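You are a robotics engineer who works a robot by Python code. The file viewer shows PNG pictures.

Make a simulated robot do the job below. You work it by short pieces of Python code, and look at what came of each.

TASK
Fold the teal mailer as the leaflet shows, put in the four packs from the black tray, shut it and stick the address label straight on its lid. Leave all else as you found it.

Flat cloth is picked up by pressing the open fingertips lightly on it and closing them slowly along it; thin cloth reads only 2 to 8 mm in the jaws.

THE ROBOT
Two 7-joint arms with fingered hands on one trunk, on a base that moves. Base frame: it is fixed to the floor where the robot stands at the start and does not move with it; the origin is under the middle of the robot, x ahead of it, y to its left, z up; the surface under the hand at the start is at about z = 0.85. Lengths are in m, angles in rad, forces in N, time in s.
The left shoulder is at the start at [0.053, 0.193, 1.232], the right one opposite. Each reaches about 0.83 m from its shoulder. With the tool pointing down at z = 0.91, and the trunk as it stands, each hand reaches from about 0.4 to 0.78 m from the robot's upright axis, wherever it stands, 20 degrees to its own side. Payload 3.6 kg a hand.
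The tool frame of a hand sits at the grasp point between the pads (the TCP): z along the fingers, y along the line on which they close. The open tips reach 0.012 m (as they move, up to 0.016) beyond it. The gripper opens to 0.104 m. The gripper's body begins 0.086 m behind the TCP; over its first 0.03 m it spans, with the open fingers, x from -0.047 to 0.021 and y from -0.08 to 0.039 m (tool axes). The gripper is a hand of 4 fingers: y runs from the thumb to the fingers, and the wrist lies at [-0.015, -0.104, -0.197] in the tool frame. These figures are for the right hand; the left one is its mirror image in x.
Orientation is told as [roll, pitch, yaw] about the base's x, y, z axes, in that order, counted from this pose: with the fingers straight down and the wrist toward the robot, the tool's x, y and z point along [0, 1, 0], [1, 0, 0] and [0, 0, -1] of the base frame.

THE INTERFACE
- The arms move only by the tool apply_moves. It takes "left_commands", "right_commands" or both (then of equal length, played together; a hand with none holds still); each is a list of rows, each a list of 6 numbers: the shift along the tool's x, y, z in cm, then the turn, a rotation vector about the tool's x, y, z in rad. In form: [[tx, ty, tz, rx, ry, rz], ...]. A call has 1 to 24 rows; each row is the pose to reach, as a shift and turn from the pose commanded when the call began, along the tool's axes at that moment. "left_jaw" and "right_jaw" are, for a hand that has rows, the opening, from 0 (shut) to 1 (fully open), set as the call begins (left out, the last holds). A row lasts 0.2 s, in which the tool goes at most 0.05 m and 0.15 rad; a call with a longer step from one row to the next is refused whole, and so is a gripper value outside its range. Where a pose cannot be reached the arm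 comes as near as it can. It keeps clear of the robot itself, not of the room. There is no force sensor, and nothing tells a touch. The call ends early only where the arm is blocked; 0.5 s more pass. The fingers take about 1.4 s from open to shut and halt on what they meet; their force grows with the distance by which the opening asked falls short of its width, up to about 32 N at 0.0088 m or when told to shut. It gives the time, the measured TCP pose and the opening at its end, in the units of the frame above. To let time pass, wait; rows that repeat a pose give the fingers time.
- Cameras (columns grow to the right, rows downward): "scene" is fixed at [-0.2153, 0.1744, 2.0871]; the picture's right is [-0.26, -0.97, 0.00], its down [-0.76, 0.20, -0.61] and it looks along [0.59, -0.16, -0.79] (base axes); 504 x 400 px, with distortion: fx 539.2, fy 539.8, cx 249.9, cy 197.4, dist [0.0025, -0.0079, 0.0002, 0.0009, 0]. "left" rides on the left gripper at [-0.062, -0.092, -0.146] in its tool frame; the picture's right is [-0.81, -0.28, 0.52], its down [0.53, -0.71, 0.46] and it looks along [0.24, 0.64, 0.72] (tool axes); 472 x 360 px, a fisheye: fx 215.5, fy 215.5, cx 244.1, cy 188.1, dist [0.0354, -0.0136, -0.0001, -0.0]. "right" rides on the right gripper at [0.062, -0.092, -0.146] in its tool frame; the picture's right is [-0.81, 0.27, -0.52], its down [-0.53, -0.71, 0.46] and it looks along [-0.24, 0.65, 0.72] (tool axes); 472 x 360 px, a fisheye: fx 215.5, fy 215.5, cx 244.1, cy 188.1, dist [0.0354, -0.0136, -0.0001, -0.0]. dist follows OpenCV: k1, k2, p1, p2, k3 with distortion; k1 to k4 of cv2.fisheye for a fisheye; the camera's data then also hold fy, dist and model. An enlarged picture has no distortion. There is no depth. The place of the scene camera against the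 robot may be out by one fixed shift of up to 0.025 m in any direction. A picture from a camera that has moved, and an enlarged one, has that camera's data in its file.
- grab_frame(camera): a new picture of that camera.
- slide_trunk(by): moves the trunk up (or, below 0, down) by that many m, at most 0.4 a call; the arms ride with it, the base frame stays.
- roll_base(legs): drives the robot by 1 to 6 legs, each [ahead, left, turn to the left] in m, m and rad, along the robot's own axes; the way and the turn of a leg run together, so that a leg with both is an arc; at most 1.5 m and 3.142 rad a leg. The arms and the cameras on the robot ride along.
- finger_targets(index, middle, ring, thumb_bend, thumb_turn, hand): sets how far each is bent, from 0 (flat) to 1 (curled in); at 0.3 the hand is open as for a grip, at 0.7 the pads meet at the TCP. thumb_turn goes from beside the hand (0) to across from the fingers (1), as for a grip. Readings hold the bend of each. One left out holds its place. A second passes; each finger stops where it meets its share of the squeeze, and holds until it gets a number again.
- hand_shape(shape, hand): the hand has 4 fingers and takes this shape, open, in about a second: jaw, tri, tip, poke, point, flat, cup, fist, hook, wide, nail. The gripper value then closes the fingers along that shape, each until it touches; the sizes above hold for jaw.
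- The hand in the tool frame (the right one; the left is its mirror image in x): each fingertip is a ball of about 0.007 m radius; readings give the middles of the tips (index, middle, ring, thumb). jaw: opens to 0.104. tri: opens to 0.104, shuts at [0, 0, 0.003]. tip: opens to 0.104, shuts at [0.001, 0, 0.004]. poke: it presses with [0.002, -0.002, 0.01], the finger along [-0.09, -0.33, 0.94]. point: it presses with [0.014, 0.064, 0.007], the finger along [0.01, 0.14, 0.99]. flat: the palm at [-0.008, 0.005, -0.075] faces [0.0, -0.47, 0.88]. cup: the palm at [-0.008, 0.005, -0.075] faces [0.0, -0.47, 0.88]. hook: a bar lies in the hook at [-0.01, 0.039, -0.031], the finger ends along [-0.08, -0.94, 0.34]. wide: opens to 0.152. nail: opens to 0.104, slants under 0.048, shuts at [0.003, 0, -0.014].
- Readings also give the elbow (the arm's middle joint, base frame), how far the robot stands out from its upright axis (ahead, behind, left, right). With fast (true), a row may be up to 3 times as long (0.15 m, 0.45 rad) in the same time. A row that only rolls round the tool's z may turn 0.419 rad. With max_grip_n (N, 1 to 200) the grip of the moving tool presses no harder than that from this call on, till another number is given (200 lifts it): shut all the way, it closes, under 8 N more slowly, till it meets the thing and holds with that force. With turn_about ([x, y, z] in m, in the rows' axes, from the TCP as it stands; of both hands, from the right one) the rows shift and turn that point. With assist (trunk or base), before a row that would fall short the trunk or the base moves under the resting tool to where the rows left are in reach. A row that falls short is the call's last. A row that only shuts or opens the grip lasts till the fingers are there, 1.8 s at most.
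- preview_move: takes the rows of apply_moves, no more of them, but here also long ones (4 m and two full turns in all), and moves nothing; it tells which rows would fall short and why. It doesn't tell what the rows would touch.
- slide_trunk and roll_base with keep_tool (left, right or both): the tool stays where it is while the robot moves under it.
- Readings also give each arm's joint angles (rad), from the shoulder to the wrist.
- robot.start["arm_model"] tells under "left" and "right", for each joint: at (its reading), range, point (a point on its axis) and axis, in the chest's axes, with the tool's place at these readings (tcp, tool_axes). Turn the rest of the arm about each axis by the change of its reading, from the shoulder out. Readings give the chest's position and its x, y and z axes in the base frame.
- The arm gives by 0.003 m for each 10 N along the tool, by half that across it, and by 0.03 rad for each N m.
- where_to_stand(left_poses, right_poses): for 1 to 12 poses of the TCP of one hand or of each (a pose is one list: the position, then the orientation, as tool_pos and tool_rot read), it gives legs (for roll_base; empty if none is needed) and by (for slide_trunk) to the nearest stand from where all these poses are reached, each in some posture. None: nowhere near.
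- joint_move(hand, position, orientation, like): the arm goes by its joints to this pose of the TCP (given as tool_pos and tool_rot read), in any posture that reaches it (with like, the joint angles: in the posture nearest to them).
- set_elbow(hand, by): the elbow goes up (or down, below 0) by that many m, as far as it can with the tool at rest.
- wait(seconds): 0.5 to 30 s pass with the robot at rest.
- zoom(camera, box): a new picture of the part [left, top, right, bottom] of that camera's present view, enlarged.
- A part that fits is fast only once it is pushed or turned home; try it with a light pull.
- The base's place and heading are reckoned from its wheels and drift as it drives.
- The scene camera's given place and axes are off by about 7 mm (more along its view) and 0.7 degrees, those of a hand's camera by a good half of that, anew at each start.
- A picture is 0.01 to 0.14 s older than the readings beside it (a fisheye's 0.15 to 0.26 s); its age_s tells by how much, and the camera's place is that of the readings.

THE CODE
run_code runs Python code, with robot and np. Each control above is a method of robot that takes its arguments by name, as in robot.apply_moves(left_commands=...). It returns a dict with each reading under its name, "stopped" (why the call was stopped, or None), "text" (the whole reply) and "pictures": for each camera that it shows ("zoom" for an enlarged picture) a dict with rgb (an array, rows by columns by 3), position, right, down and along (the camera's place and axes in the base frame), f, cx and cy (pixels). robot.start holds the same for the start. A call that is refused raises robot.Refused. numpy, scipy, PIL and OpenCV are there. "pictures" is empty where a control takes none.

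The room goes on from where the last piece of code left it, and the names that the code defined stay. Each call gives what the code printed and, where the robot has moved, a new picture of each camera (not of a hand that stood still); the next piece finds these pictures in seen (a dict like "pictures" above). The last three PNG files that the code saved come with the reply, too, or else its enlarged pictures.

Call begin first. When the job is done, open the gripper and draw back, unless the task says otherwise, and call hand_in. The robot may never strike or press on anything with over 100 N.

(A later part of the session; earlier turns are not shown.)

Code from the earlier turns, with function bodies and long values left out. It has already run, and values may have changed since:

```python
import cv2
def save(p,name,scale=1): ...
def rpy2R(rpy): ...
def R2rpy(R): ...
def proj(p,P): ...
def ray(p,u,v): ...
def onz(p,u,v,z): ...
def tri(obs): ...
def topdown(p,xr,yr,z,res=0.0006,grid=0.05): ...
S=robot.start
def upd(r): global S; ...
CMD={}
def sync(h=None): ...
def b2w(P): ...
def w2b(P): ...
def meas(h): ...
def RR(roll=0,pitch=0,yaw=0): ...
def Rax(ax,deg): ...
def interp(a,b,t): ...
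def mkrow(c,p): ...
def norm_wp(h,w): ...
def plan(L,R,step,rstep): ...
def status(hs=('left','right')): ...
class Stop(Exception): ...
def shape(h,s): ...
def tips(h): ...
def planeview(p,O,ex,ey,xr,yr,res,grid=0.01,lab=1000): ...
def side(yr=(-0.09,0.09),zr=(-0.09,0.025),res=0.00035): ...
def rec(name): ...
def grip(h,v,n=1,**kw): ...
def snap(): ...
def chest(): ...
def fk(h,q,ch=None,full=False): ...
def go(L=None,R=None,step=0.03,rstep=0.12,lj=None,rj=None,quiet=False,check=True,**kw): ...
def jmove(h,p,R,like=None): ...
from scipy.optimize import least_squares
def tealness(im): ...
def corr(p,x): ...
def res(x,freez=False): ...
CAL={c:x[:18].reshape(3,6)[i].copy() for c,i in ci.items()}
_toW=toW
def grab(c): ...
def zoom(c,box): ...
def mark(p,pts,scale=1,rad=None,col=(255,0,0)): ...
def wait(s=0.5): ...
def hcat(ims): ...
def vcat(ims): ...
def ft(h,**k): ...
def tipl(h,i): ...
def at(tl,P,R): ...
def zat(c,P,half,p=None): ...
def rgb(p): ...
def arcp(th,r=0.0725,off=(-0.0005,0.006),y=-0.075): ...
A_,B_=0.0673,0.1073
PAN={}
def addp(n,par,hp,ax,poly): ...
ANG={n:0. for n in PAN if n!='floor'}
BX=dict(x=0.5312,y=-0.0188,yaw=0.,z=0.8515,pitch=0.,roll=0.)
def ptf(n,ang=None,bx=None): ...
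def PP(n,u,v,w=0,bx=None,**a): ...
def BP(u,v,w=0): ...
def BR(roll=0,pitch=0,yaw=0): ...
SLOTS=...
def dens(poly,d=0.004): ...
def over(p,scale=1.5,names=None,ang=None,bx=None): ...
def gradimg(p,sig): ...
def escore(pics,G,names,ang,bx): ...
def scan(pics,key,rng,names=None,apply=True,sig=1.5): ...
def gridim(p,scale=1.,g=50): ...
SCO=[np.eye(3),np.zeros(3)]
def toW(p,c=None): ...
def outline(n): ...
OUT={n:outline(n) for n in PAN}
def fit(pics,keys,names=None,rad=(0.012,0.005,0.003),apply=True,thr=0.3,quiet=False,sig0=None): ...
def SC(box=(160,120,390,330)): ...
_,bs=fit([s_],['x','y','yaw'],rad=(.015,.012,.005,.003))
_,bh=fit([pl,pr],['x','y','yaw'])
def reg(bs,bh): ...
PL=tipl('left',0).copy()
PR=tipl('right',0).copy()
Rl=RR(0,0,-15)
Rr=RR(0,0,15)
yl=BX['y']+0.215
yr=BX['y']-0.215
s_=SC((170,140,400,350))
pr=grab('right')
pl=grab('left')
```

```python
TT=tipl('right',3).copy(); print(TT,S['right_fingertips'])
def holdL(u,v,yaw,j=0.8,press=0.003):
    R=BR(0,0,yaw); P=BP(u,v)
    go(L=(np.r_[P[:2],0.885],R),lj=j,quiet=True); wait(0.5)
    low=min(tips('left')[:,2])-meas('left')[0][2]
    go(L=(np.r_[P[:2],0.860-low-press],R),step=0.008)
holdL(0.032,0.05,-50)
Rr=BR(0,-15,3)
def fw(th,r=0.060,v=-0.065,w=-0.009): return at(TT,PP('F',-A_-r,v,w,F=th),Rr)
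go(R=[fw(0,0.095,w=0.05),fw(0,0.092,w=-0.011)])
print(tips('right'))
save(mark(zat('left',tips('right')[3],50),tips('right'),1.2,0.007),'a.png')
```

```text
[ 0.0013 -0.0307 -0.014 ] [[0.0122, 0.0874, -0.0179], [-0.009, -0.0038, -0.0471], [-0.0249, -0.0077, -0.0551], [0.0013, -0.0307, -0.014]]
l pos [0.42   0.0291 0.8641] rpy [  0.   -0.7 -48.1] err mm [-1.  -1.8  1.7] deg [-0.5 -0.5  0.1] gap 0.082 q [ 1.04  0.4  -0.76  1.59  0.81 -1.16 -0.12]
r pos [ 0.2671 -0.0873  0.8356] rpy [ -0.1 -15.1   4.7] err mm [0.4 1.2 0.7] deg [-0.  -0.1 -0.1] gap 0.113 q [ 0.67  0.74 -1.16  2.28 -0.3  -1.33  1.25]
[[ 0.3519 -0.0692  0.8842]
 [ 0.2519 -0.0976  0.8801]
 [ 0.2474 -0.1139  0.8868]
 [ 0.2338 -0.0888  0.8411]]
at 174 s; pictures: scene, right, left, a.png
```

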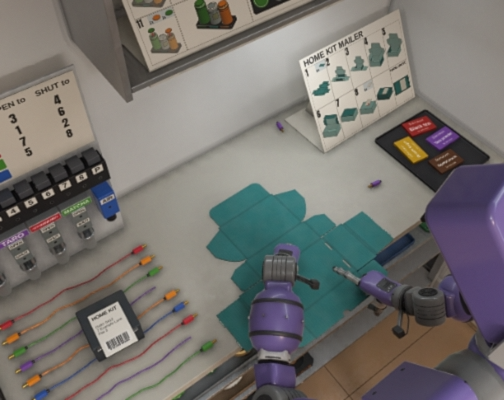

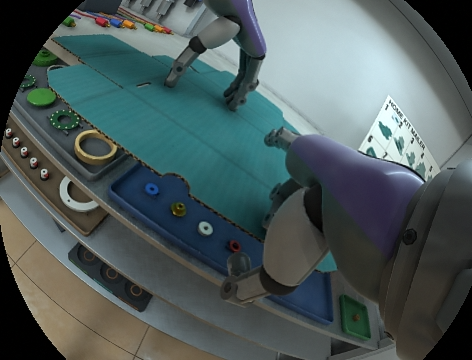

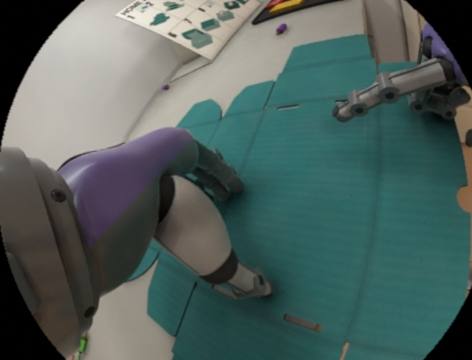

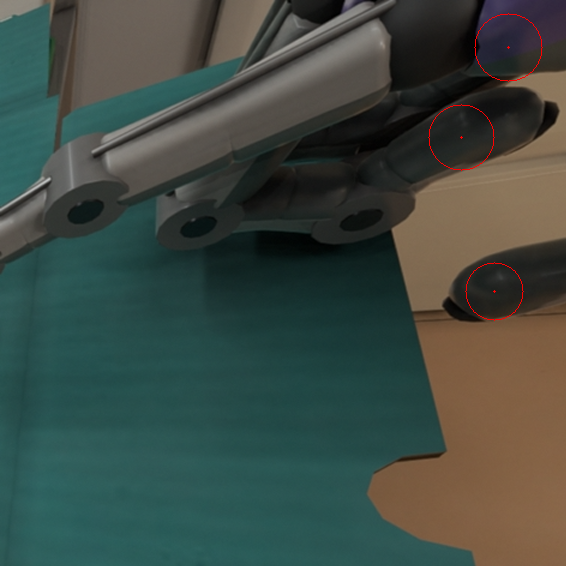

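```python
go(R=[fw(0,0.062,w=-0.011)]+[fw(t,0.061) for t in range(5,46,10)],step=0.015)
ANG['F']=45; s1=SC((170,140,400,350)); fit([s1],['x','y','yaw','F'])
go(R=[fw(t,0.060) for t in range(55,101,9)],step=0.015)
ANG['F']=100; s2=SC((170,140,400,350)); pl=grab('left'); fit([s2,pl,grab('right')],['x','y','yaw','F'])
go(R=[fw(t,0.060) for t in (85,70,55)]+[fw(55,0.09,w=-0.02)],step=0.015)
pl=grab('left'); pr=grab('right'); s3=SC((170,140,400,350))
scan([s3,pl,pr],'F',np.arange(20,110,1.),['F','eFl','eFr']); fit([s3,pl,pr],['x','y','yaw','F'])
save(hcat([rgb(s2),over(s3,1),over(pl,1)]),'a.png')
```

```text
r pos [ 0.3081 -0.0885  0.881 ] rpy [ -0.2 -15.2   4.8] err mm [-1.1 -1.3 -1.7] deg [-0.1 -0.2  0. ] gap 0.1144 q [ 0.82  0.73 -1.1   2.29 -0.11 -1.39  1.18]
{'x': 0.3952, 'y': -0.0242, 'yaw': 3.6, 'F': -331.5} n 356 in 199
r pos [ 0.3671 -0.0946  0.9071] rpy [ -0.2 -15.2   4.8] err mm [ 0.2 -2.8  0.5] deg [-0.1 -0.2  0. ] gap 0.1145 q [ 0.94  0.69 -1.01  2.17  0.06 -1.35  1.08]
{'x': 0.3943, 'y': -0.0264, 'yaw': 4.0, 'F': 98.8} n 436 in 115
r pos [ 0.2979 -0.0984  0.9083] rpy [ -0.  -15.2   4.7] err mm [0.7 0.7 0.1] deg [ 0.  -0.2 -0.1] gap 0.113 q [ 0.83  0.78 -1.06  2.4  -0.06 -1.46  1.16]
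F 48.0 score 362 med 263
{'x': 0.4097, 'y': -0.0186, 'yaw': 11.4, 'F': 38.0} n 762 in 343
at 180 s; pictures: scene, right, a.png
```

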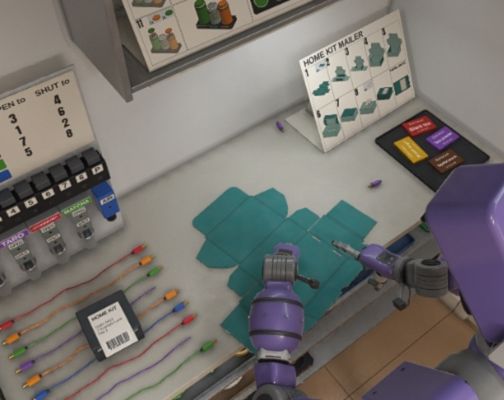

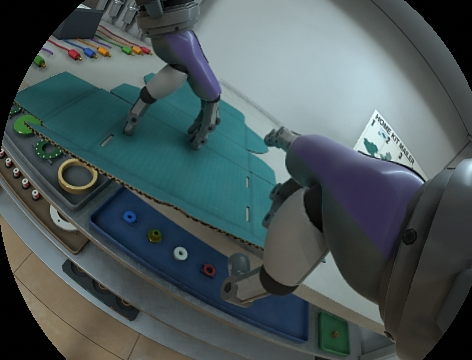

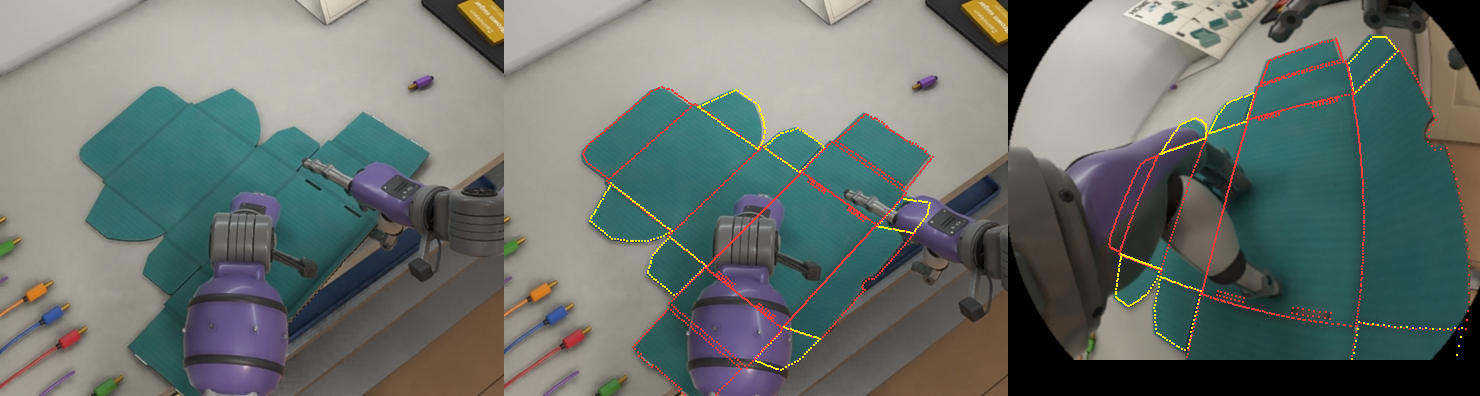

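```python
def look(keys,names=None,box=(170,130,400,350),cams=('scene','left','right'),**kw):
    global PICS
    PICS={c:(SC(box) if c=='scene' else grab(c)) for c in cams}
    if keys: fit(list(PICS.values()),keys,names,**kw)
    return PICS
def show(cams=('scene','left','right'),scale=1,names=None,raw=False):
    save(hcat([rgb(PICS[c]) if raw else over(PICS[c],scale,names) for c in cams]),'a.png')
def upL(z=0.90): go(L=(np.r_[CMD['left'][0][:2],z],None),quiet=True)
def upR(z=0.90): go(R=(np.r_[CMD['right'][0][:2],z],None),quiet=True)
upL(0.89)
look(['x','y','yaw','F'])
holdL(0.008,0.033,-90,1.0,0.007)
look(['x','y','yaw','F']); print(tips('left'),S['left_finger_gap'])
Rr=BR(0,-8,-8)
go(R=[fw(38,0.085,v=-0.07,w=-0.02),fw(38,0.06,v=-0.07,w=-0.012)],quiet=True)
go(R=[fw(t,0.060,v=-0.07) for t in range(45,96,10)],step=0.015)
ANG['F']=90; look(['x','y','yaw','F']); show()
```

```text
{'x': 0.4115, 'y': -0.018, 'yaw': 12.1, 'F': 38.4} n 1011 in 645
l pos [0.411  0.0151 0.8616] rpy [  0.5  -1.3 -77.9] err mm [-1.3 -0.8  4.9] deg [-1.1 -0.8 -0.1] gap 0.0978 q [ 1.15  0.36 -0.8   1.37  1.19 -1.23 -0.76]
{'x': 0.4112, 'y': -0.0178, 'yaw': 12.1, 'F': 38.7} n 941 in 731
[[ 0.4177 -0.0431  0.8599]
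 [ 0.4334 -0.0406  0.8595]
 [ 0.4499 -0.0373  0.8631]
 [ 0.3991  0.0731  0.8581]] 0.0978
r pos [ 0.387  -0.1002  0.903 ] rpy [ 0.2 -8.3  4.2] err mm [-1.8 -0.   0.5] deg [ 0.2 -0.3  0.1] gap 0.1142 q [ 1.04  0.66 -0.99  2.05  0.26 -1.36  1.01]
{'x': 0.4139, 'y': -0.0188, 'yaw': 13.1, 'F': 87.5} n 1002 in 788
at 188 s; pictures: scene, right, left, a.png
```

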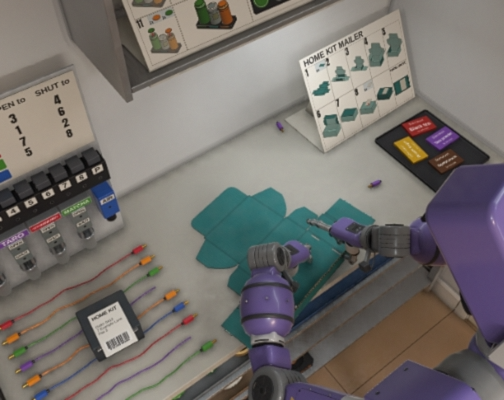

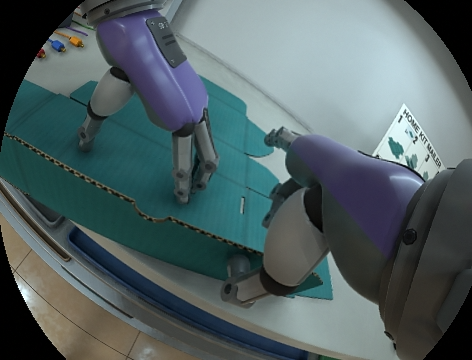

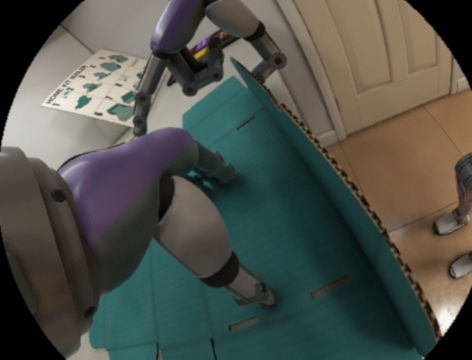

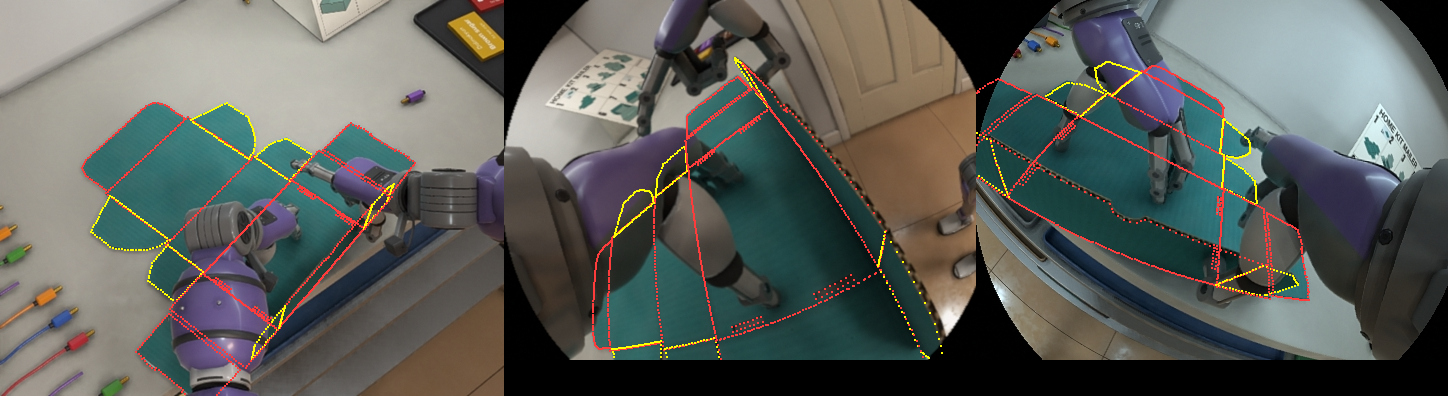

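```python
go(R=[fw(t,0.060,v=-0.07) for t in (100,108,116,125)],step=0.015)
ANG['F']=118; look(['x','y','yaw','F']); a=over(PICS['left'],1)
go(R=[fw(t,0.060,v=-0.07) for t in (110,95,80,65,60)],step=0.015)
look(None); scan(list(PICS.values()),'F',np.arange(50,120,1.),['F','eFl','eFr']); fit(list(PICS.values()),['x','y','yaw','F'])
save(hcat([a,over(PICS['left'],1)]),'a.png')
```

```text
r pos [ 0.4224 -0.096   0.8978] rpy [ 0.  -8.   4.3] err mm [-0.4 -1.   1.6] deg [-0.   0.   0.2] gap 0.1143 q [ 1.09  0.59 -0.98  1.9   0.28 -1.31  0.96]
{'x': 0.4142, 'y': -0.0189, 'yaw': 13.3, 'F': 121.3} n 1007 in 812
r pos [ 0.3588 -0.1115  0.8915] rpy [-0.2 -8.1  4.2] err mm [-1.5 -1.4  2.1] deg [-0.2 -0.1  0. ] gap 0.1131 q [ 0.97  0.72 -1.    2.14  0.21 -1.37  1.05]
F 75.0 score 620 med 442
{'x': 0.4138, 'y': -0.0189, 'yaw': 13.4, 'F': 74.5} n 997 in 751
at 196 s; pictures: scene, right, a.png
```

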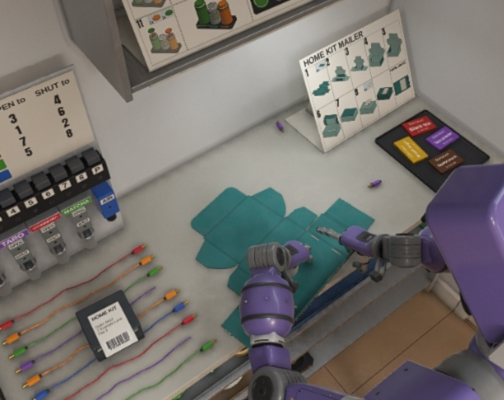

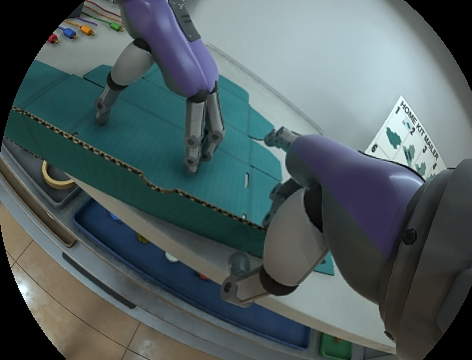

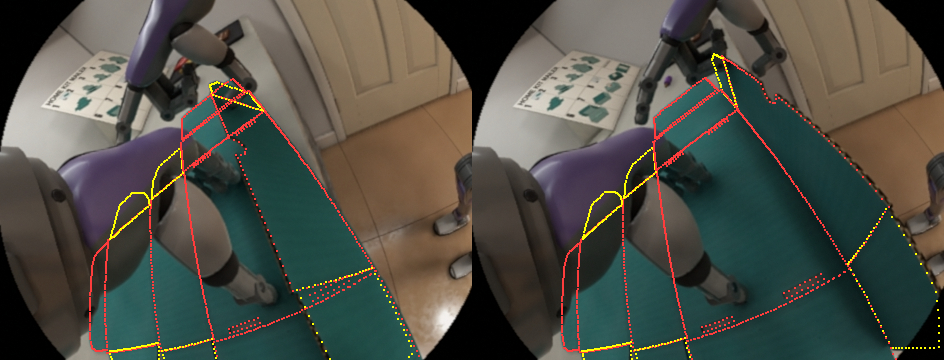

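```python
go(R=[fw(t,0.060,v=-0.07) for t in (75,90,105,118,128,135,140)],step=0.02)
ANG['F']=137; look(['x','y','yaw','F']); a=over(PICS['left'],1)
go(R=[fw(t,0.060,v=-0.07) for t in (125,110,95,80,70)],step=0.02)
look(None); scan(list(PICS.values()),'F',np.arange(60,120,1.),['F','eFl','eFr']); fit(list(PICS.values()),['x','y','yaw','F'])
wait(10); look(['F'])
save(hcat([a,over(PICS['left'],1)]),'a.png')
```

```text
r pos [ 0.4342 -0.093   0.889 ] rpy [-0.1 -8.   4.2] err mm [-1.9 -0.7  1.6] deg [-0.1 -0.   0. ] gap 0.114 q [ 1.1   0.57 -1.    1.83  0.28 -1.27  0.95]
{'x': 0.4153, 'y': -0.0192, 'yaw': 13.9, 'F': 137.1} n 970 in 746
r pos [ 0.3714 -0.1093  0.8991] rpy [-0.2 -8.4  4.2] err mm [ 0.4 -0.1  3.9] deg [-0.1 -0.4  0.1] gap 0.113 q [ 1.    0.7  -0.99  2.11  0.24 -1.36  1.03]
F 91.0 score 626 med 484
{'x': 0.4155, 'y': -0.0187, 'yaw': 13.9, 'F': 88.8} n 1043 in 784
{'F': 88.8} n 1051 in 780
at 215 s; pictures: scene, right, a.png
```

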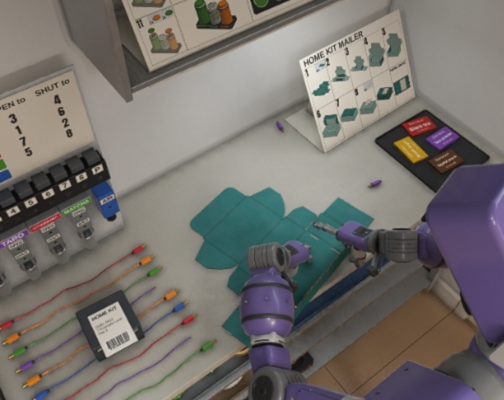

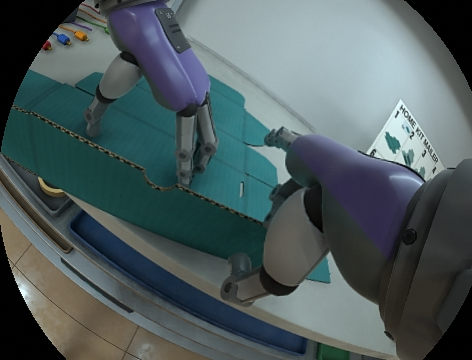

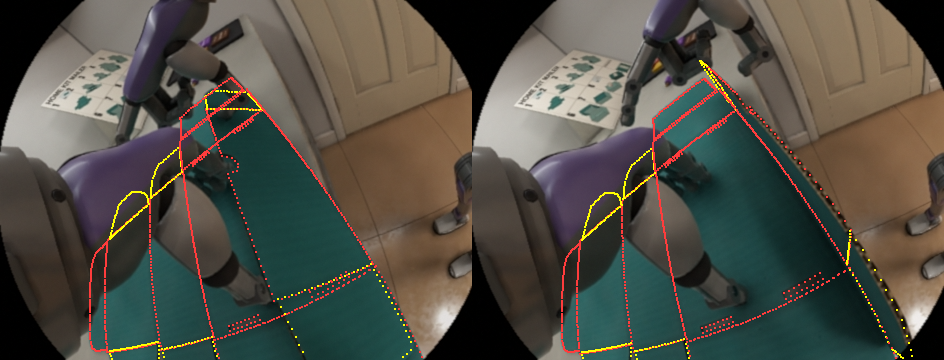

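```python
upL(0.95)
go(R=[([0.33,-0.13,0.96],None),([0.36,-0.25,0.98],RR(0,0,20))],quiet=True)
shape('right','jaw')
go(L=([0.36,0.06,0.97],RR(0,0,0)),lj=0.45,quiet=True)
look(['x','y','yaw','F'])
Pw=PP('F',-A_-0.040,-0.005)
go(L=(Pw+[0,0,0.06],BR()),quiet=True); go(L=(Pw,BR()),step=0.015)
grip('left',0,max_grip_n=12); wait(0.5); status(['left']); print(tips('left'))
look(['x','y','yaw','F']); show()
```

```text
{'x': 0.4156, 'y': -0.0189, 'yaw': 14.0, 'F': 87.6} n 1477 in 1215
l pos [ 0.3498 -0.0408  0.8908] rpy [-0.   0.1 13.9] err mm [-0.1 -0.4 -0.7] deg [-0.   0.1 -0.1] gap 0.0469 q [ 1.05  0.13 -1.07  1.82  0.02 -1.85  1.27]
l pos [ 0.3498 -0.041   0.8907] rpy [ 0.   0.1 13.7] err mm [-0.1 -0.6 -0.8] deg [-0.   0.1 -0.3] gap 0.0006 q [ 1.05  0.13 -1.07  1.82  0.02 -1.85  1.27]
[[ 0.3553 -0.0445  0.8868]
 [ 0.3521 -0.0294  0.8882]
 [ 0.3468 -0.0136  0.8907]
 [ 0.3409 -0.043   0.8879]]
{'x': 0.4104, 'y': -0.0195, 'yaw': 15.0, 'F': 89.0} n 1310 in 981
at 231 s; pictures: scene, right, left, a.png
```

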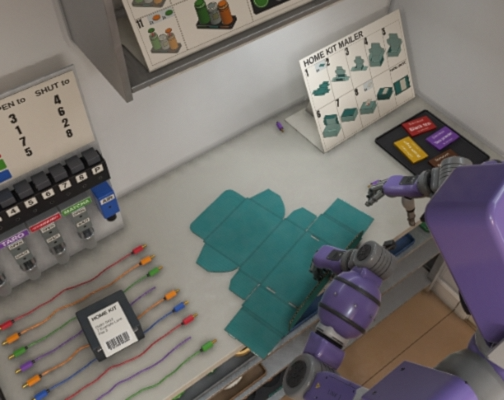

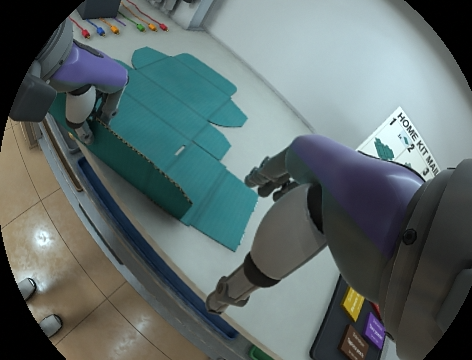

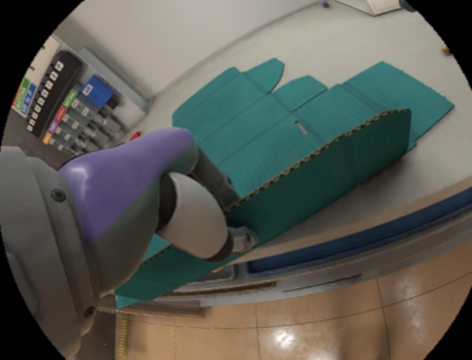

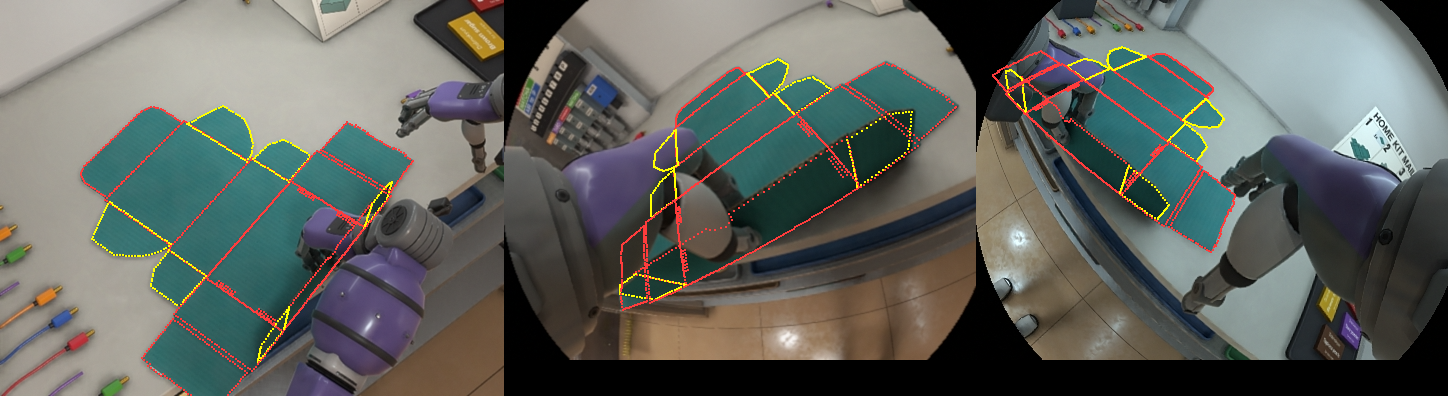

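```python
go(L=[(CMD['left'][0]+[0,0,0.004],None),([0.395,-0.02,0.895],RR(0,0,-1)),([0.395,-0.02,0.8915],None)],step=0.012,rstep=0.05)
grip('left',0.4); go(L=([0.395,-0.02,0.97],None),quiet=True)
go(L=([0.37,0.10,0.98],RR(0,0,-10)),R=([0.38,-0.2,0.98],RR(0,0,10)),quiet=True)
r=upd(robot.roll_base(legs=[[0.12,0,0]])); print(r['stopped'],r['robot x, y, heading'],b2w(r['robot x, y, heading'][:2]+[0])); sync(); wait(.5)
BX.update(x=0.458,y=-0.015,yaw=0)
def rereg():
    look(None); _,bs=fit([PICS['scene']],['x','y','yaw'],rad=(.02,.012,.005,.003)); _,bh=fit([PICS['left'],PICS['right']],['x','y','yaw']); reg(bs,bh); look(None)
rereg(); show()
```

```text
l pos [ 0.3938 -0.0205  0.891 ] rpy [-0.2 -0.3 -0.8] err mm [-1.2 -0.5 -0.5] deg [-0.2 -0.3  0.2] gap 0.0008 q [ 1.12  0.25 -1.03  1.76  0.2  -1.59  1.03]
None [0.0713, -0.284, 0.375] [ 0.0085 -0.004   0.    ]
{'x': 0.4572, 'y': -0.011, 'yaw': 4.6} n 517 in 411
{'x': 0.4584, 'y': -0.0102, 'yaw': 4.3} n 810 in 506
at 239 s; pictures: scene, right, left, a.png
```

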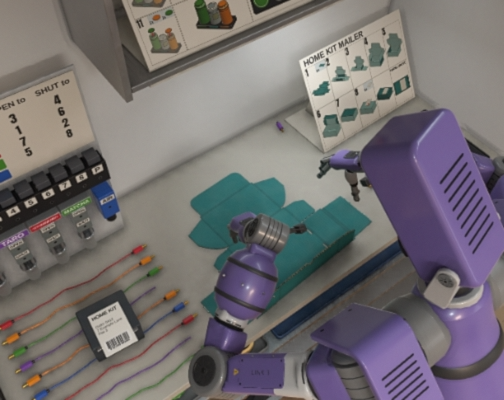

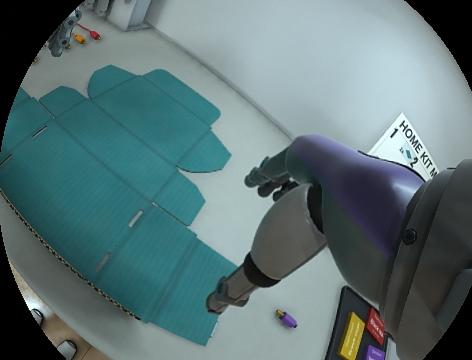

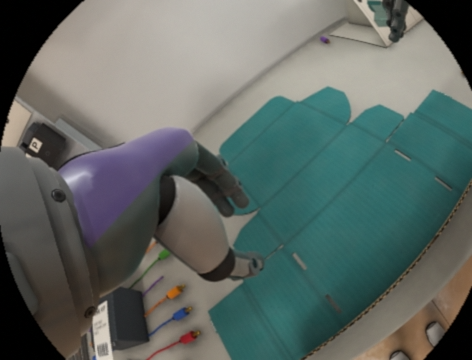

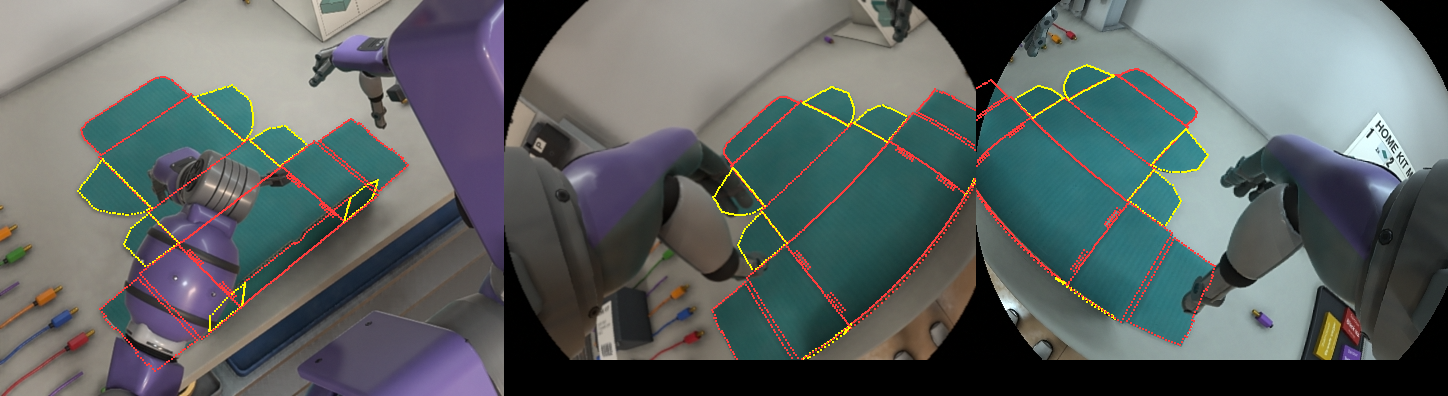

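```python
def finger_chain(mcp,tip,L=(0.046,0.026,0.018),k=0.55):
    d=tip-mcp; D=np.linalg.norm(d)
    best=None
    for a in np.linspace(0,2.0,81):
        e=np.array([L[0]+L[1]*np.cos(a)+L[2]*np.cos(a*(1+k)),L[1]*np.sin(a)+L[2]*np.sin(a*(1+k))])
        if best is None or abs(np.linalg.norm(e)-D)<best[0]: best=(abs(np.linalg.norm(e)-D),a,e)
    _,a,e=best; a0=np.arctan2(-d[1],d[2])-np.arctan2(e[1],e[0])
    pts=[mcp]
    for l,an in zip(L,(a0,a0+a,a0+a*(1+k))): pts.append(pts[-1]+l*np.array([0,-np.sin(an),np.cos(an)]))
    pts=np.array(pts); pts+=np.outer([0,.5,.8,1],tip-pts[-1]); return pts
def hand_model(h,tp=None,thumb_hook=False):
    tp=np.array(S[h+'_fingertips'] if tp is None else tp,float).copy(); m=np.array([-1 if h=='left' else 1,1,1]); tp=tp*m
    C=[]
    def cap(n,a,b,r0,r1=None):
        r1=r1 or r0; a=np.array(a,float);b=np.array(b,float); k=max(2,int(np.linalg.norm(b-a)/0.006)+1)
        for t in np.linspace(0,1,k): C.append((n,(a+(b-a)*t)*m,r0+(r1-r0)*t))
    for i,(n,x,y,z) in enumerate([('idx',0.006,0.027,-0.079),('mid',-0.011,0.030,-0.078),('ring',-0.028,0.027,-0.082)]):
        ch=finger_chain(np.array([x,y,z]),tp[i])
        cap(n+'P',ch[0],ch[1],0.009); cap(n+'M',ch[1],ch[2],0.008); cap(n+'T',ch[2],ch[3],0.007)
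        cap('palm',[x,y-0.005,z-0.008],[x*0.8,-0.045,-0.13],0.013,0.022)
    b=np.array([0.005,-0.033,-0.098]); t=tp[3]; d=t-b; D=np.linalg.norm(d)
    if thumb_hook: ip=t+[0,-0.022,-0.007]
    else:
        out=np.cross(d/D,[1,0,0]); out=-out*np.sign(out[1]) if abs(out[1])>0.3 else out*np.sign(out[2])
        ip=t-d/D*0.021+out*min(0.016,np.sqrt(max(0,0.109-D)*0.02))
    mc=b+(ip-b)*0.57
    cap('thB',b,mc,0.018,0.013); cap('thP',mc,ip,0.010); cap('thT',ip,t,0.009,0.008)
    cap('wrist',[-0.012,-0.07,-0.15],[-0.015,-0.104,-0.197],0.036,0.05)
    cap('cam',[0.062,-0.092,-0.146],[0.062,-0.098,-0.156],0.019); cap('cam',[0.062,-0.098,-0.156],[0.0,-0.1,-0.17],0.008)
    return np.array([c[0] for c in C]),np.array([c[1] for c in C]),np.array([c[2] for c in C])
def poly_dist(Q,poly):
    a=poly[:,:2]; b=np.roll(a,-1,0); d=b-a; q=Q[:,None,:2]-a[None]
    t=np.clip((q*d).sum(-1)/(d*d).sum(-1),0,1); e=np.linalg.norm(q-t[...,None]*d,axis=-1).min(1)
    c=((a[None,:,1]>Q[:,None,1])!=(b[None,:,1]>Q[:,None,1]))&(Q[:,None,0]<a[None,:,0]+(Q[:,None,1]-a[None,:,1])*d[None,:,0]/(d[None,:,1]+1e-12))
    return np.hypot(np.where(c.sum(1)%2==1,0,e),Q[:,2])
def clear(M,pose,thr=0.006,bx=None,other=None,ret=False,**a):
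    nm,P,r=M; P=P@pose[1].T+pose[0]; out=[]
    for n in PAN:
        R,t=ptf(n,{**ANG,**a},bx); d=poly_dist((P-t)@R,PAN[n][3])-r-0.001
        for k in dict.fromkeys(nm[d<thr]): out.append((n,str(k),int(round(1000*d[nm==k].min()))))
    d=P[:,2]-r-0.8505
    for k in dict.fromkeys(nm[d<thr]): out.append(('table',str(k),int(round(1000*d[nm==k].min()))))
    if other:
        (n2,P2,r2),ps=other; P2=P2@ps[1].T+ps[0]; D=np.linalg.norm(P[:,None]-P2[None],axis=-1)-r[:,None]-r2[None]
        i,j=np.unravel_index(D.argmin(),D.shape)
        if D.min()<0.03: out.append(('other:'+n2[j],str(nm[i]),int(1000*D.min())))
    return out if ret else ' '.join('%s/%s:%d'%o for o in out)
def prev(L=None,R=None):
    a={}
    for h,w in (('left',L),('right',R)):
        if w is not None: a[h+'_commands']=[mkrow(CMD[h],p) for p in norm_wp(h,w)]
    pv=robot.preview_move(**a); print([(k,v) for k,v in pv.items() if 'short' in k] or 'reach ok')
def drawhand(p,h,M=None,scale=1):
    nm,P,r=M or hand_model(h); ps=meas(h); im=cv2.resize(p['rgb'],None,fx=scale,fy=scale); P=P@ps[1].T+ps[0]
    for Q,rr in list(zip(P,r))[::2]:
        u,v=proj(p,Q)*scale; cv2.circle(im,(int(u),int(v)),int(rr*p['f']*scale/max(1e-2,(Q-p['position'])@p['along'])),(255,255,0),1)
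    return im
grip('right',0.45); wait(0.7)
save(hcat([drawhand(zat('left',meas('right')[0]+[-.03,0,0.07],90),'right',scale=1.3),drawhand(zat('scene',meas('left')[0]+[-.03,0,0.1],80),'left',scale=1.3)]),'a.png')
MR=hand_model('right'); ML=hand_model('left')
def Rz_y(z,y):
    z=np.array(z,float); z/=np.linalg.norm(z); y=np.array(y,float); y-=z*(y@z); y/=np.linalg.norm(y); return np.array([np.cross(y,z),y,z]).T
def Rside(roll,tilt,sw=0,s=1):
    t=np.radians(tilt); r=np.radians(roll)
    return Rax('z',BX['yaw']+s*sw)@Rz_y([0,s*np.cos(t),-np.sin(t)],[np.sin(r),-s*np.sin(t)*np.cos(r),-np.cos(t)*np.cos(r)])
TI=tipl('right',1).copy(); print(S['right_fingertips'])
def bw(th,roll,tilt,sw=0,r=0.062,v=-0.088,w=-0.009): return at(TI,PP('B',A_+r,v,w,B=th),Rside(roll,tilt,sw))
W_=[]
for th,roll,tilt in [(25,20,22),(45,40,22),(70,60,20),(95,80,20),(120,95,20),(138,100,20)]:
    W_.append(bw(th,roll,tilt)); print(th,clear(MR,W_[-1],B=th))
prev(R=[(W_[0][0]+[0,-0.1,0.08],W_[0][1])]+W_)
```

```text
[[0.0059, 0.0302, 0.0039], [-0.011, 0.0307, 0.004], [-0.0272, 0.0312, 0.0011], [0.0006, -0.0308, 0.0037]]
25 B/idxT:4 B/midM:5 B/midT:1 B/ringM:2 B/ringT:-1 lid/idxT:2 lid/midT:6 eBr/midP:-7 eBr/midM:3 eBr/midT:5 eBr/ringP:-9 eBr/ringM:-3 eBr/ringT:1 Dr/idxP:-2 Dr/idxM:2 Dr/idxT:4 table/ringM:4 table/ringT:5
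45 B/idxT:4 B/midT:1 B/ringM:4 B/ringT:-1 lid/idxT:3 lid/midT:6 eBr/midP:0 eBr/ringP:-9 eBr/ringM:0 eBr/ringT:1 Dr/idxP:-5 Dr/idxM:5 Dr/idxT:6
70 B/idxT:5 B/midT:1 B/ringM:6 B/ringT:-2 lid/idxT:4 lid/midT:6 eBr/ringP:-4 eBr/ringM:4 eBr/ringT:2 Dr/idxP:-1 Dr/palm:4
95 B/idxT:6 B/midT:1 B/ringT:-3 lid/idxT:5 lid/midT:6 eBr/ringP:4 eBr/ringM:6 eBr/ringT:2 Dr/palm:2
120 B/midT:1 B/ringT:-4 lid/midT:6 eBr/ringM:5 eBr/ringT:1
138 B/midT:1 B/ringM:4 B/ringT:-7 lid/midT:6 eBr/ringM:3 eBr/ringT:-2 Dr/thB:-4
reach ok
at 242 s; pictures: scene, right, a.png
```

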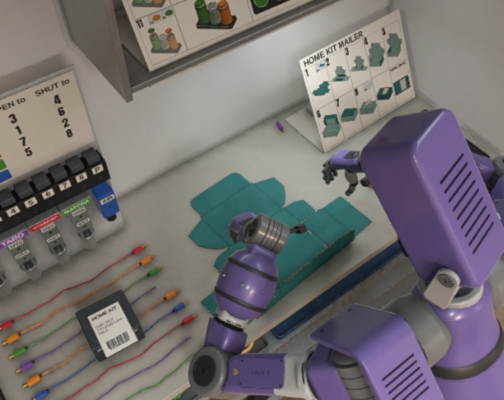

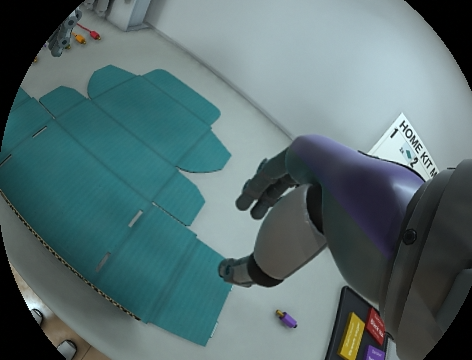

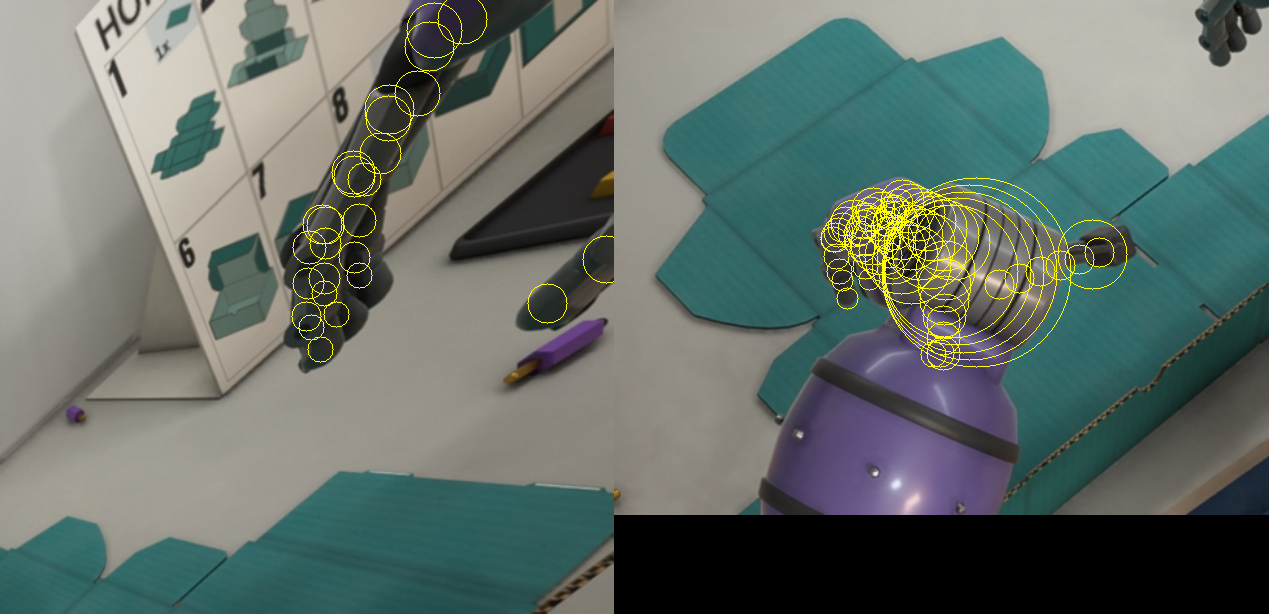

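```python
go(R=([0.56,-0.25,0.96],Rside(15,30)),quiet=True)
Pw=PP('F',-A_-0.040,-0.005)
go(L=[(Pw+[0.02,0.03,0.075],BR(0,-5,0)),(Pw+[0,0,0.06],BR(0,-5,0))],quiet=True); go(L=(Pw,None),step=0.015,quiet=True)
grip('left',0,max_grip_n=15); wait(0.5)
go(L=[([0.41,-0.015,0.90],RR(0,-5,-2)),([0.425,-0.015,0.99],RR(0,0,-2))],step=0.015,rstep=0.05)
BX.update(x=0.488,y=-0.012,yaw=0,pitch=17,z=0.93); ANG.update(F=100,B=6,lid=3)
look(['x','y','z','yaw','pitch','roll','F','B','lid','Sl','Sr'],rad=(0.02,0.02,0.01,0.005,0.003)); show()
```

```text
l pos [ 0.4253 -0.0141  0.9914] rpy [ 0.1 -0.3 -1.9] err mm [0.3 0.9 1.4] deg [ 0.1 -0.3  0.1] gap 0.0001 q [ 1.53  0.4  -1.32  2.21  0.61 -1.87  1.49]
{'x': 0.4811, 'y': -0.0068, 'z': 0.9355, 'yaw': 2.5, 'pitch': 15.1, 'roll': 0.6, 'F': 82.3, 'B': 1.6, 'lid': -0.9, 'Sl': -0.1, 'Sr': 0.3} n 1019 in 762
at 255 s; pictures: scene, right, left, a.png
```

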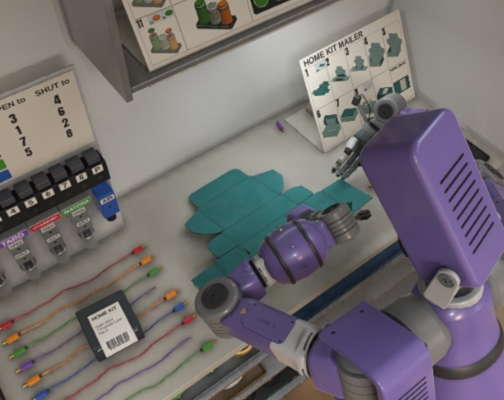

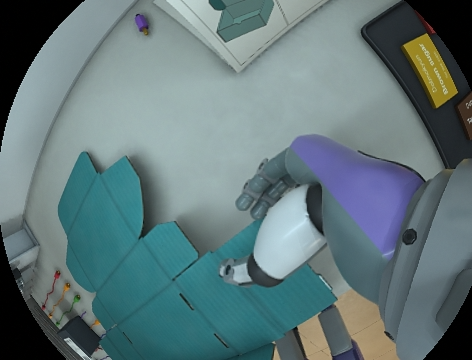

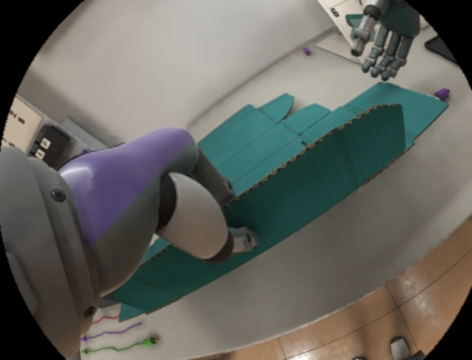

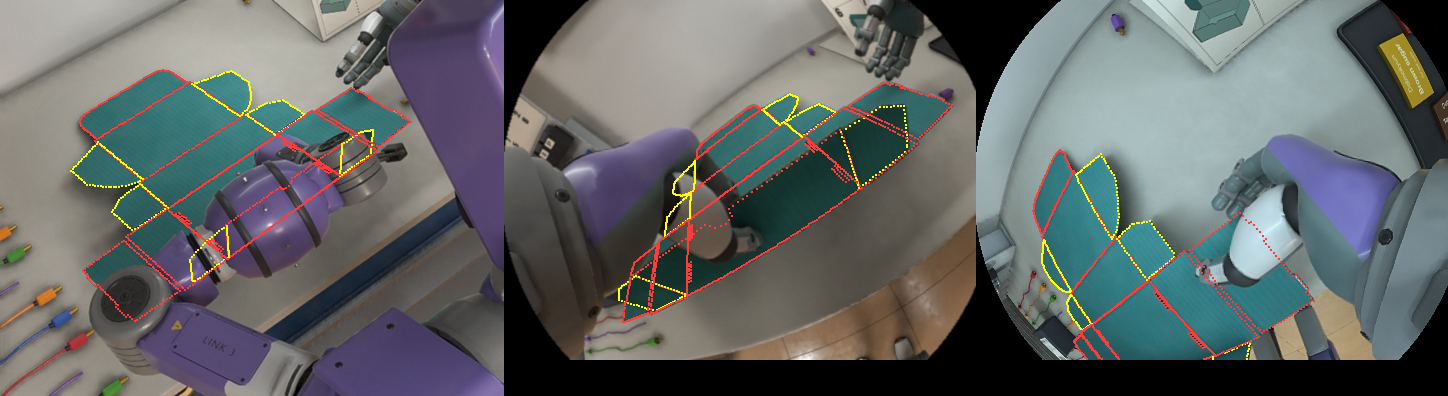

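```python
Rr=Rside(10,20)
Pt=PP('B',A_+0.070,-0.082,-0.022); Pt[2]=0.874; print(Pt)
W_=[at(TI,Pt+[0.01,-0.14,0.04],Rr),at(TI,Pt+[0.005,-0.11,0.003],Rr),at(TI,Pt+[0,-0.05,0],Rr),at(TI,Pt,Rr)]
for w in W_: print(clear(MR,w,other=(ML,CMD['left'])))
prev(R=W_)
```

```text
[ 0.6123 -0.0829  0.874 ]



eBr/idxP:6 eBr/midP:-5 eBr/palm:-8 eBr/ringP:-9 Dr/idxP:1
reach ok
at 255 s; pictures: scene
```

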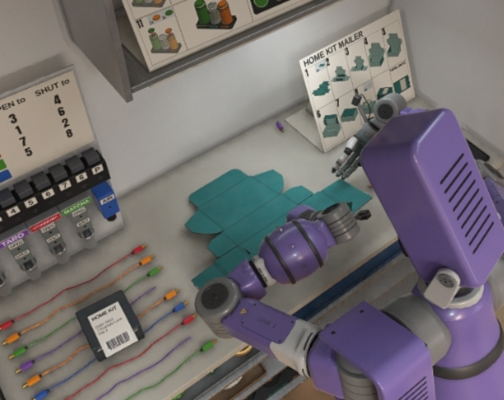

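```python
Rr=Rside(5,6)
Pt=PP('B',A_+0.068,-0.091,-0.022); Pt[2]=0.879; print(Pt)
W_=[at(TI,Pt+[0.01,-0.14,0.04],Rr),at(TI,Pt+[0.005,-0.11,0.003],Rr),at(TI,Pt+[0,-0.05,0],Rr),at(TI,Pt,Rr)]
for w in W_: print(clear(MR,w,other=(ML,CMD['left'])))
go(R=W_[:2],quiet=True); go(R=W_[2:],step=0.015)
look(['x','y','z','yaw','pitch']); show(raw=True)
```

```text
[ 0.6107 -0.092   0.879 ]



eBr/palm:3
PREVIEW 0 6 [('right hand would fall short', 'row 4, 5, 6 (row 4: the arm is stretched; short by 0.011 m and 0.052 rad; the last pose is in reach with the trunk moved by -0.15 m; with assist the robot looks for a place from which the rows are in reach)')]
Traceback (most recent call last):
  File "code47", line 6, in <module>
    go(R=W_[:2],quiet=True); go(R=W_[2:],step=0.015)
    ~~^^^^^^^^^^^^^^^^^^^^^
  File "code14", line 11, in go
    if bad: print('PREVIEW',i,n,bad); raise Stop('preview')
                                      ^^^^^^^^^^^^^^^^^^^^^
Stop: preview
at 255 s; pictures: scene
```

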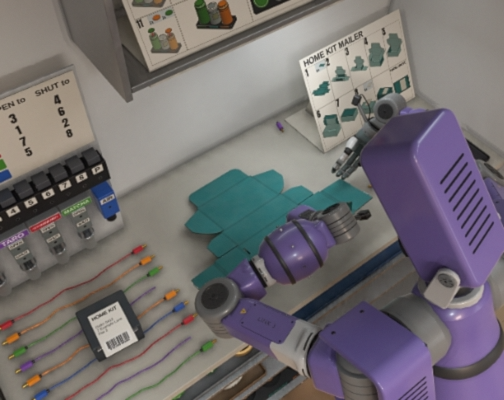

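```python
Rr=Rside(8,7,-15)
W_=[at(TI,Pt+[0.0,-0.115,0.04],Rr),at(TI,Pt+[0.0,-0.105,0.003],Rr),at(TI,Pt+[0,-0.05,0],Rr),at(TI,Pt,Rr)]
for w in W_: print(clear(MR,w,other=(ML,CMD['left'])))
go(R=W_[:2],quiet=True); go(R=W_[2:],step=0.015)
look(['x','y','z','yaw','pitch']); show(raw=True)
```

```text
Ir/palm:2
eBr/idxP:2 eBr/palm:-2 Sr/palm:-1 Mr/palm:2 Ir/palm:2
r pos [ 0.6163 -0.0918  0.9109] rpy [ 47.2  79.3 -54.7] err mm [-0.9  1.7 -0.3] deg [-0.2  0.2  0.1] gap 0.0468 q [ 1.08  0.43 -0.49  1.17  1.33 -1.27  1.87]
{'x': 0.4806, 'y': -0.0004, 'z': 0.9361, 'yaw': 3.3, 'pitch': 14.8} n 940 in 588
at 258 s; pictures: scene, right, a.png
```

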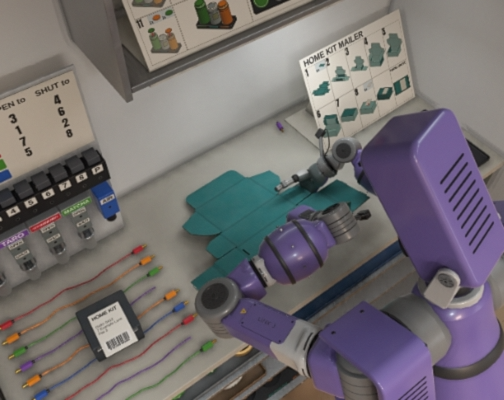

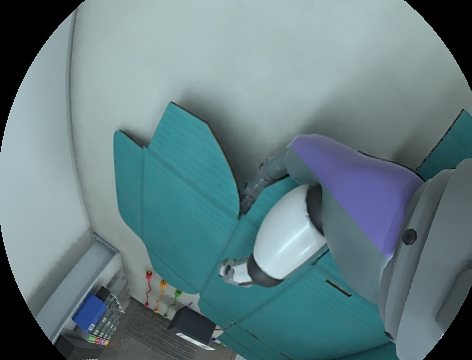

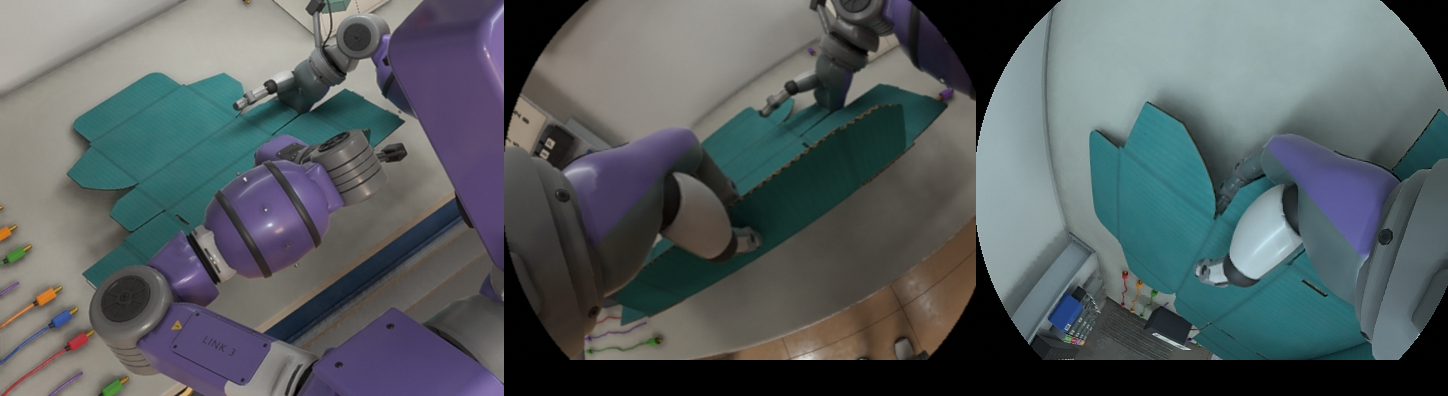

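```python
go(L=[([0.421,-0.018,0.93],RR(0,-5,-3)),([0.420,-0.020,0.893],RR(0,-8,-3))],step=0.012)
grip('left',0.45,max_grip_n=200); go(L=([0.42,-0.02,0.96],None),quiet=True); go(L=([0.43,0.10,1.0],RR(0,0,-15)),quiet=True)
shape('left','flat'); wait(1)
BX.update(x=0.486,y=-0.008,yaw=1,pitch=-10,z=0.863,roll=0); ANG.update(F=88,B=0,lid=0,Sl=0,Sr=0)
look(['x','y','z','yaw','pitch','roll','F','B','lid','Sl','Sr'],rad=(0.02,0.02,0.01,0.005,0.003)); show()
ML=hand_model('left'); print(S['left_fingertips'])
```

```text
l pos [ 0.4198 -0.0196  0.8934] rpy [ 0.2 -7.8 -2.8] err mm [-0.2  0.4  0.4] deg [0.2 0.1 0.3] gap 0.0001 q [ 1.38  0.42 -1.59  2.16  0.2  -1.7   1.59]
{'x': 0.4773, 'y': -0.0003, 'z': 0.8724, 'yaw': 4.5, 'pitch': -4.3, 'roll': -5.2, 'F': 96.8, 'B': 0.7, 'lid': -4.2, 'Sl': 3.1, 'Sr': -1.0} n 1241 in 914
[[-0.0122, 0.0965, -0.0246], [0.0115, 0.1066, -0.0197], [0.0333, 0.0976, -0.0243], [-0.0399, 0.0575, -0.0481]]
at 267 s; pictures: scene, left, a.png
```

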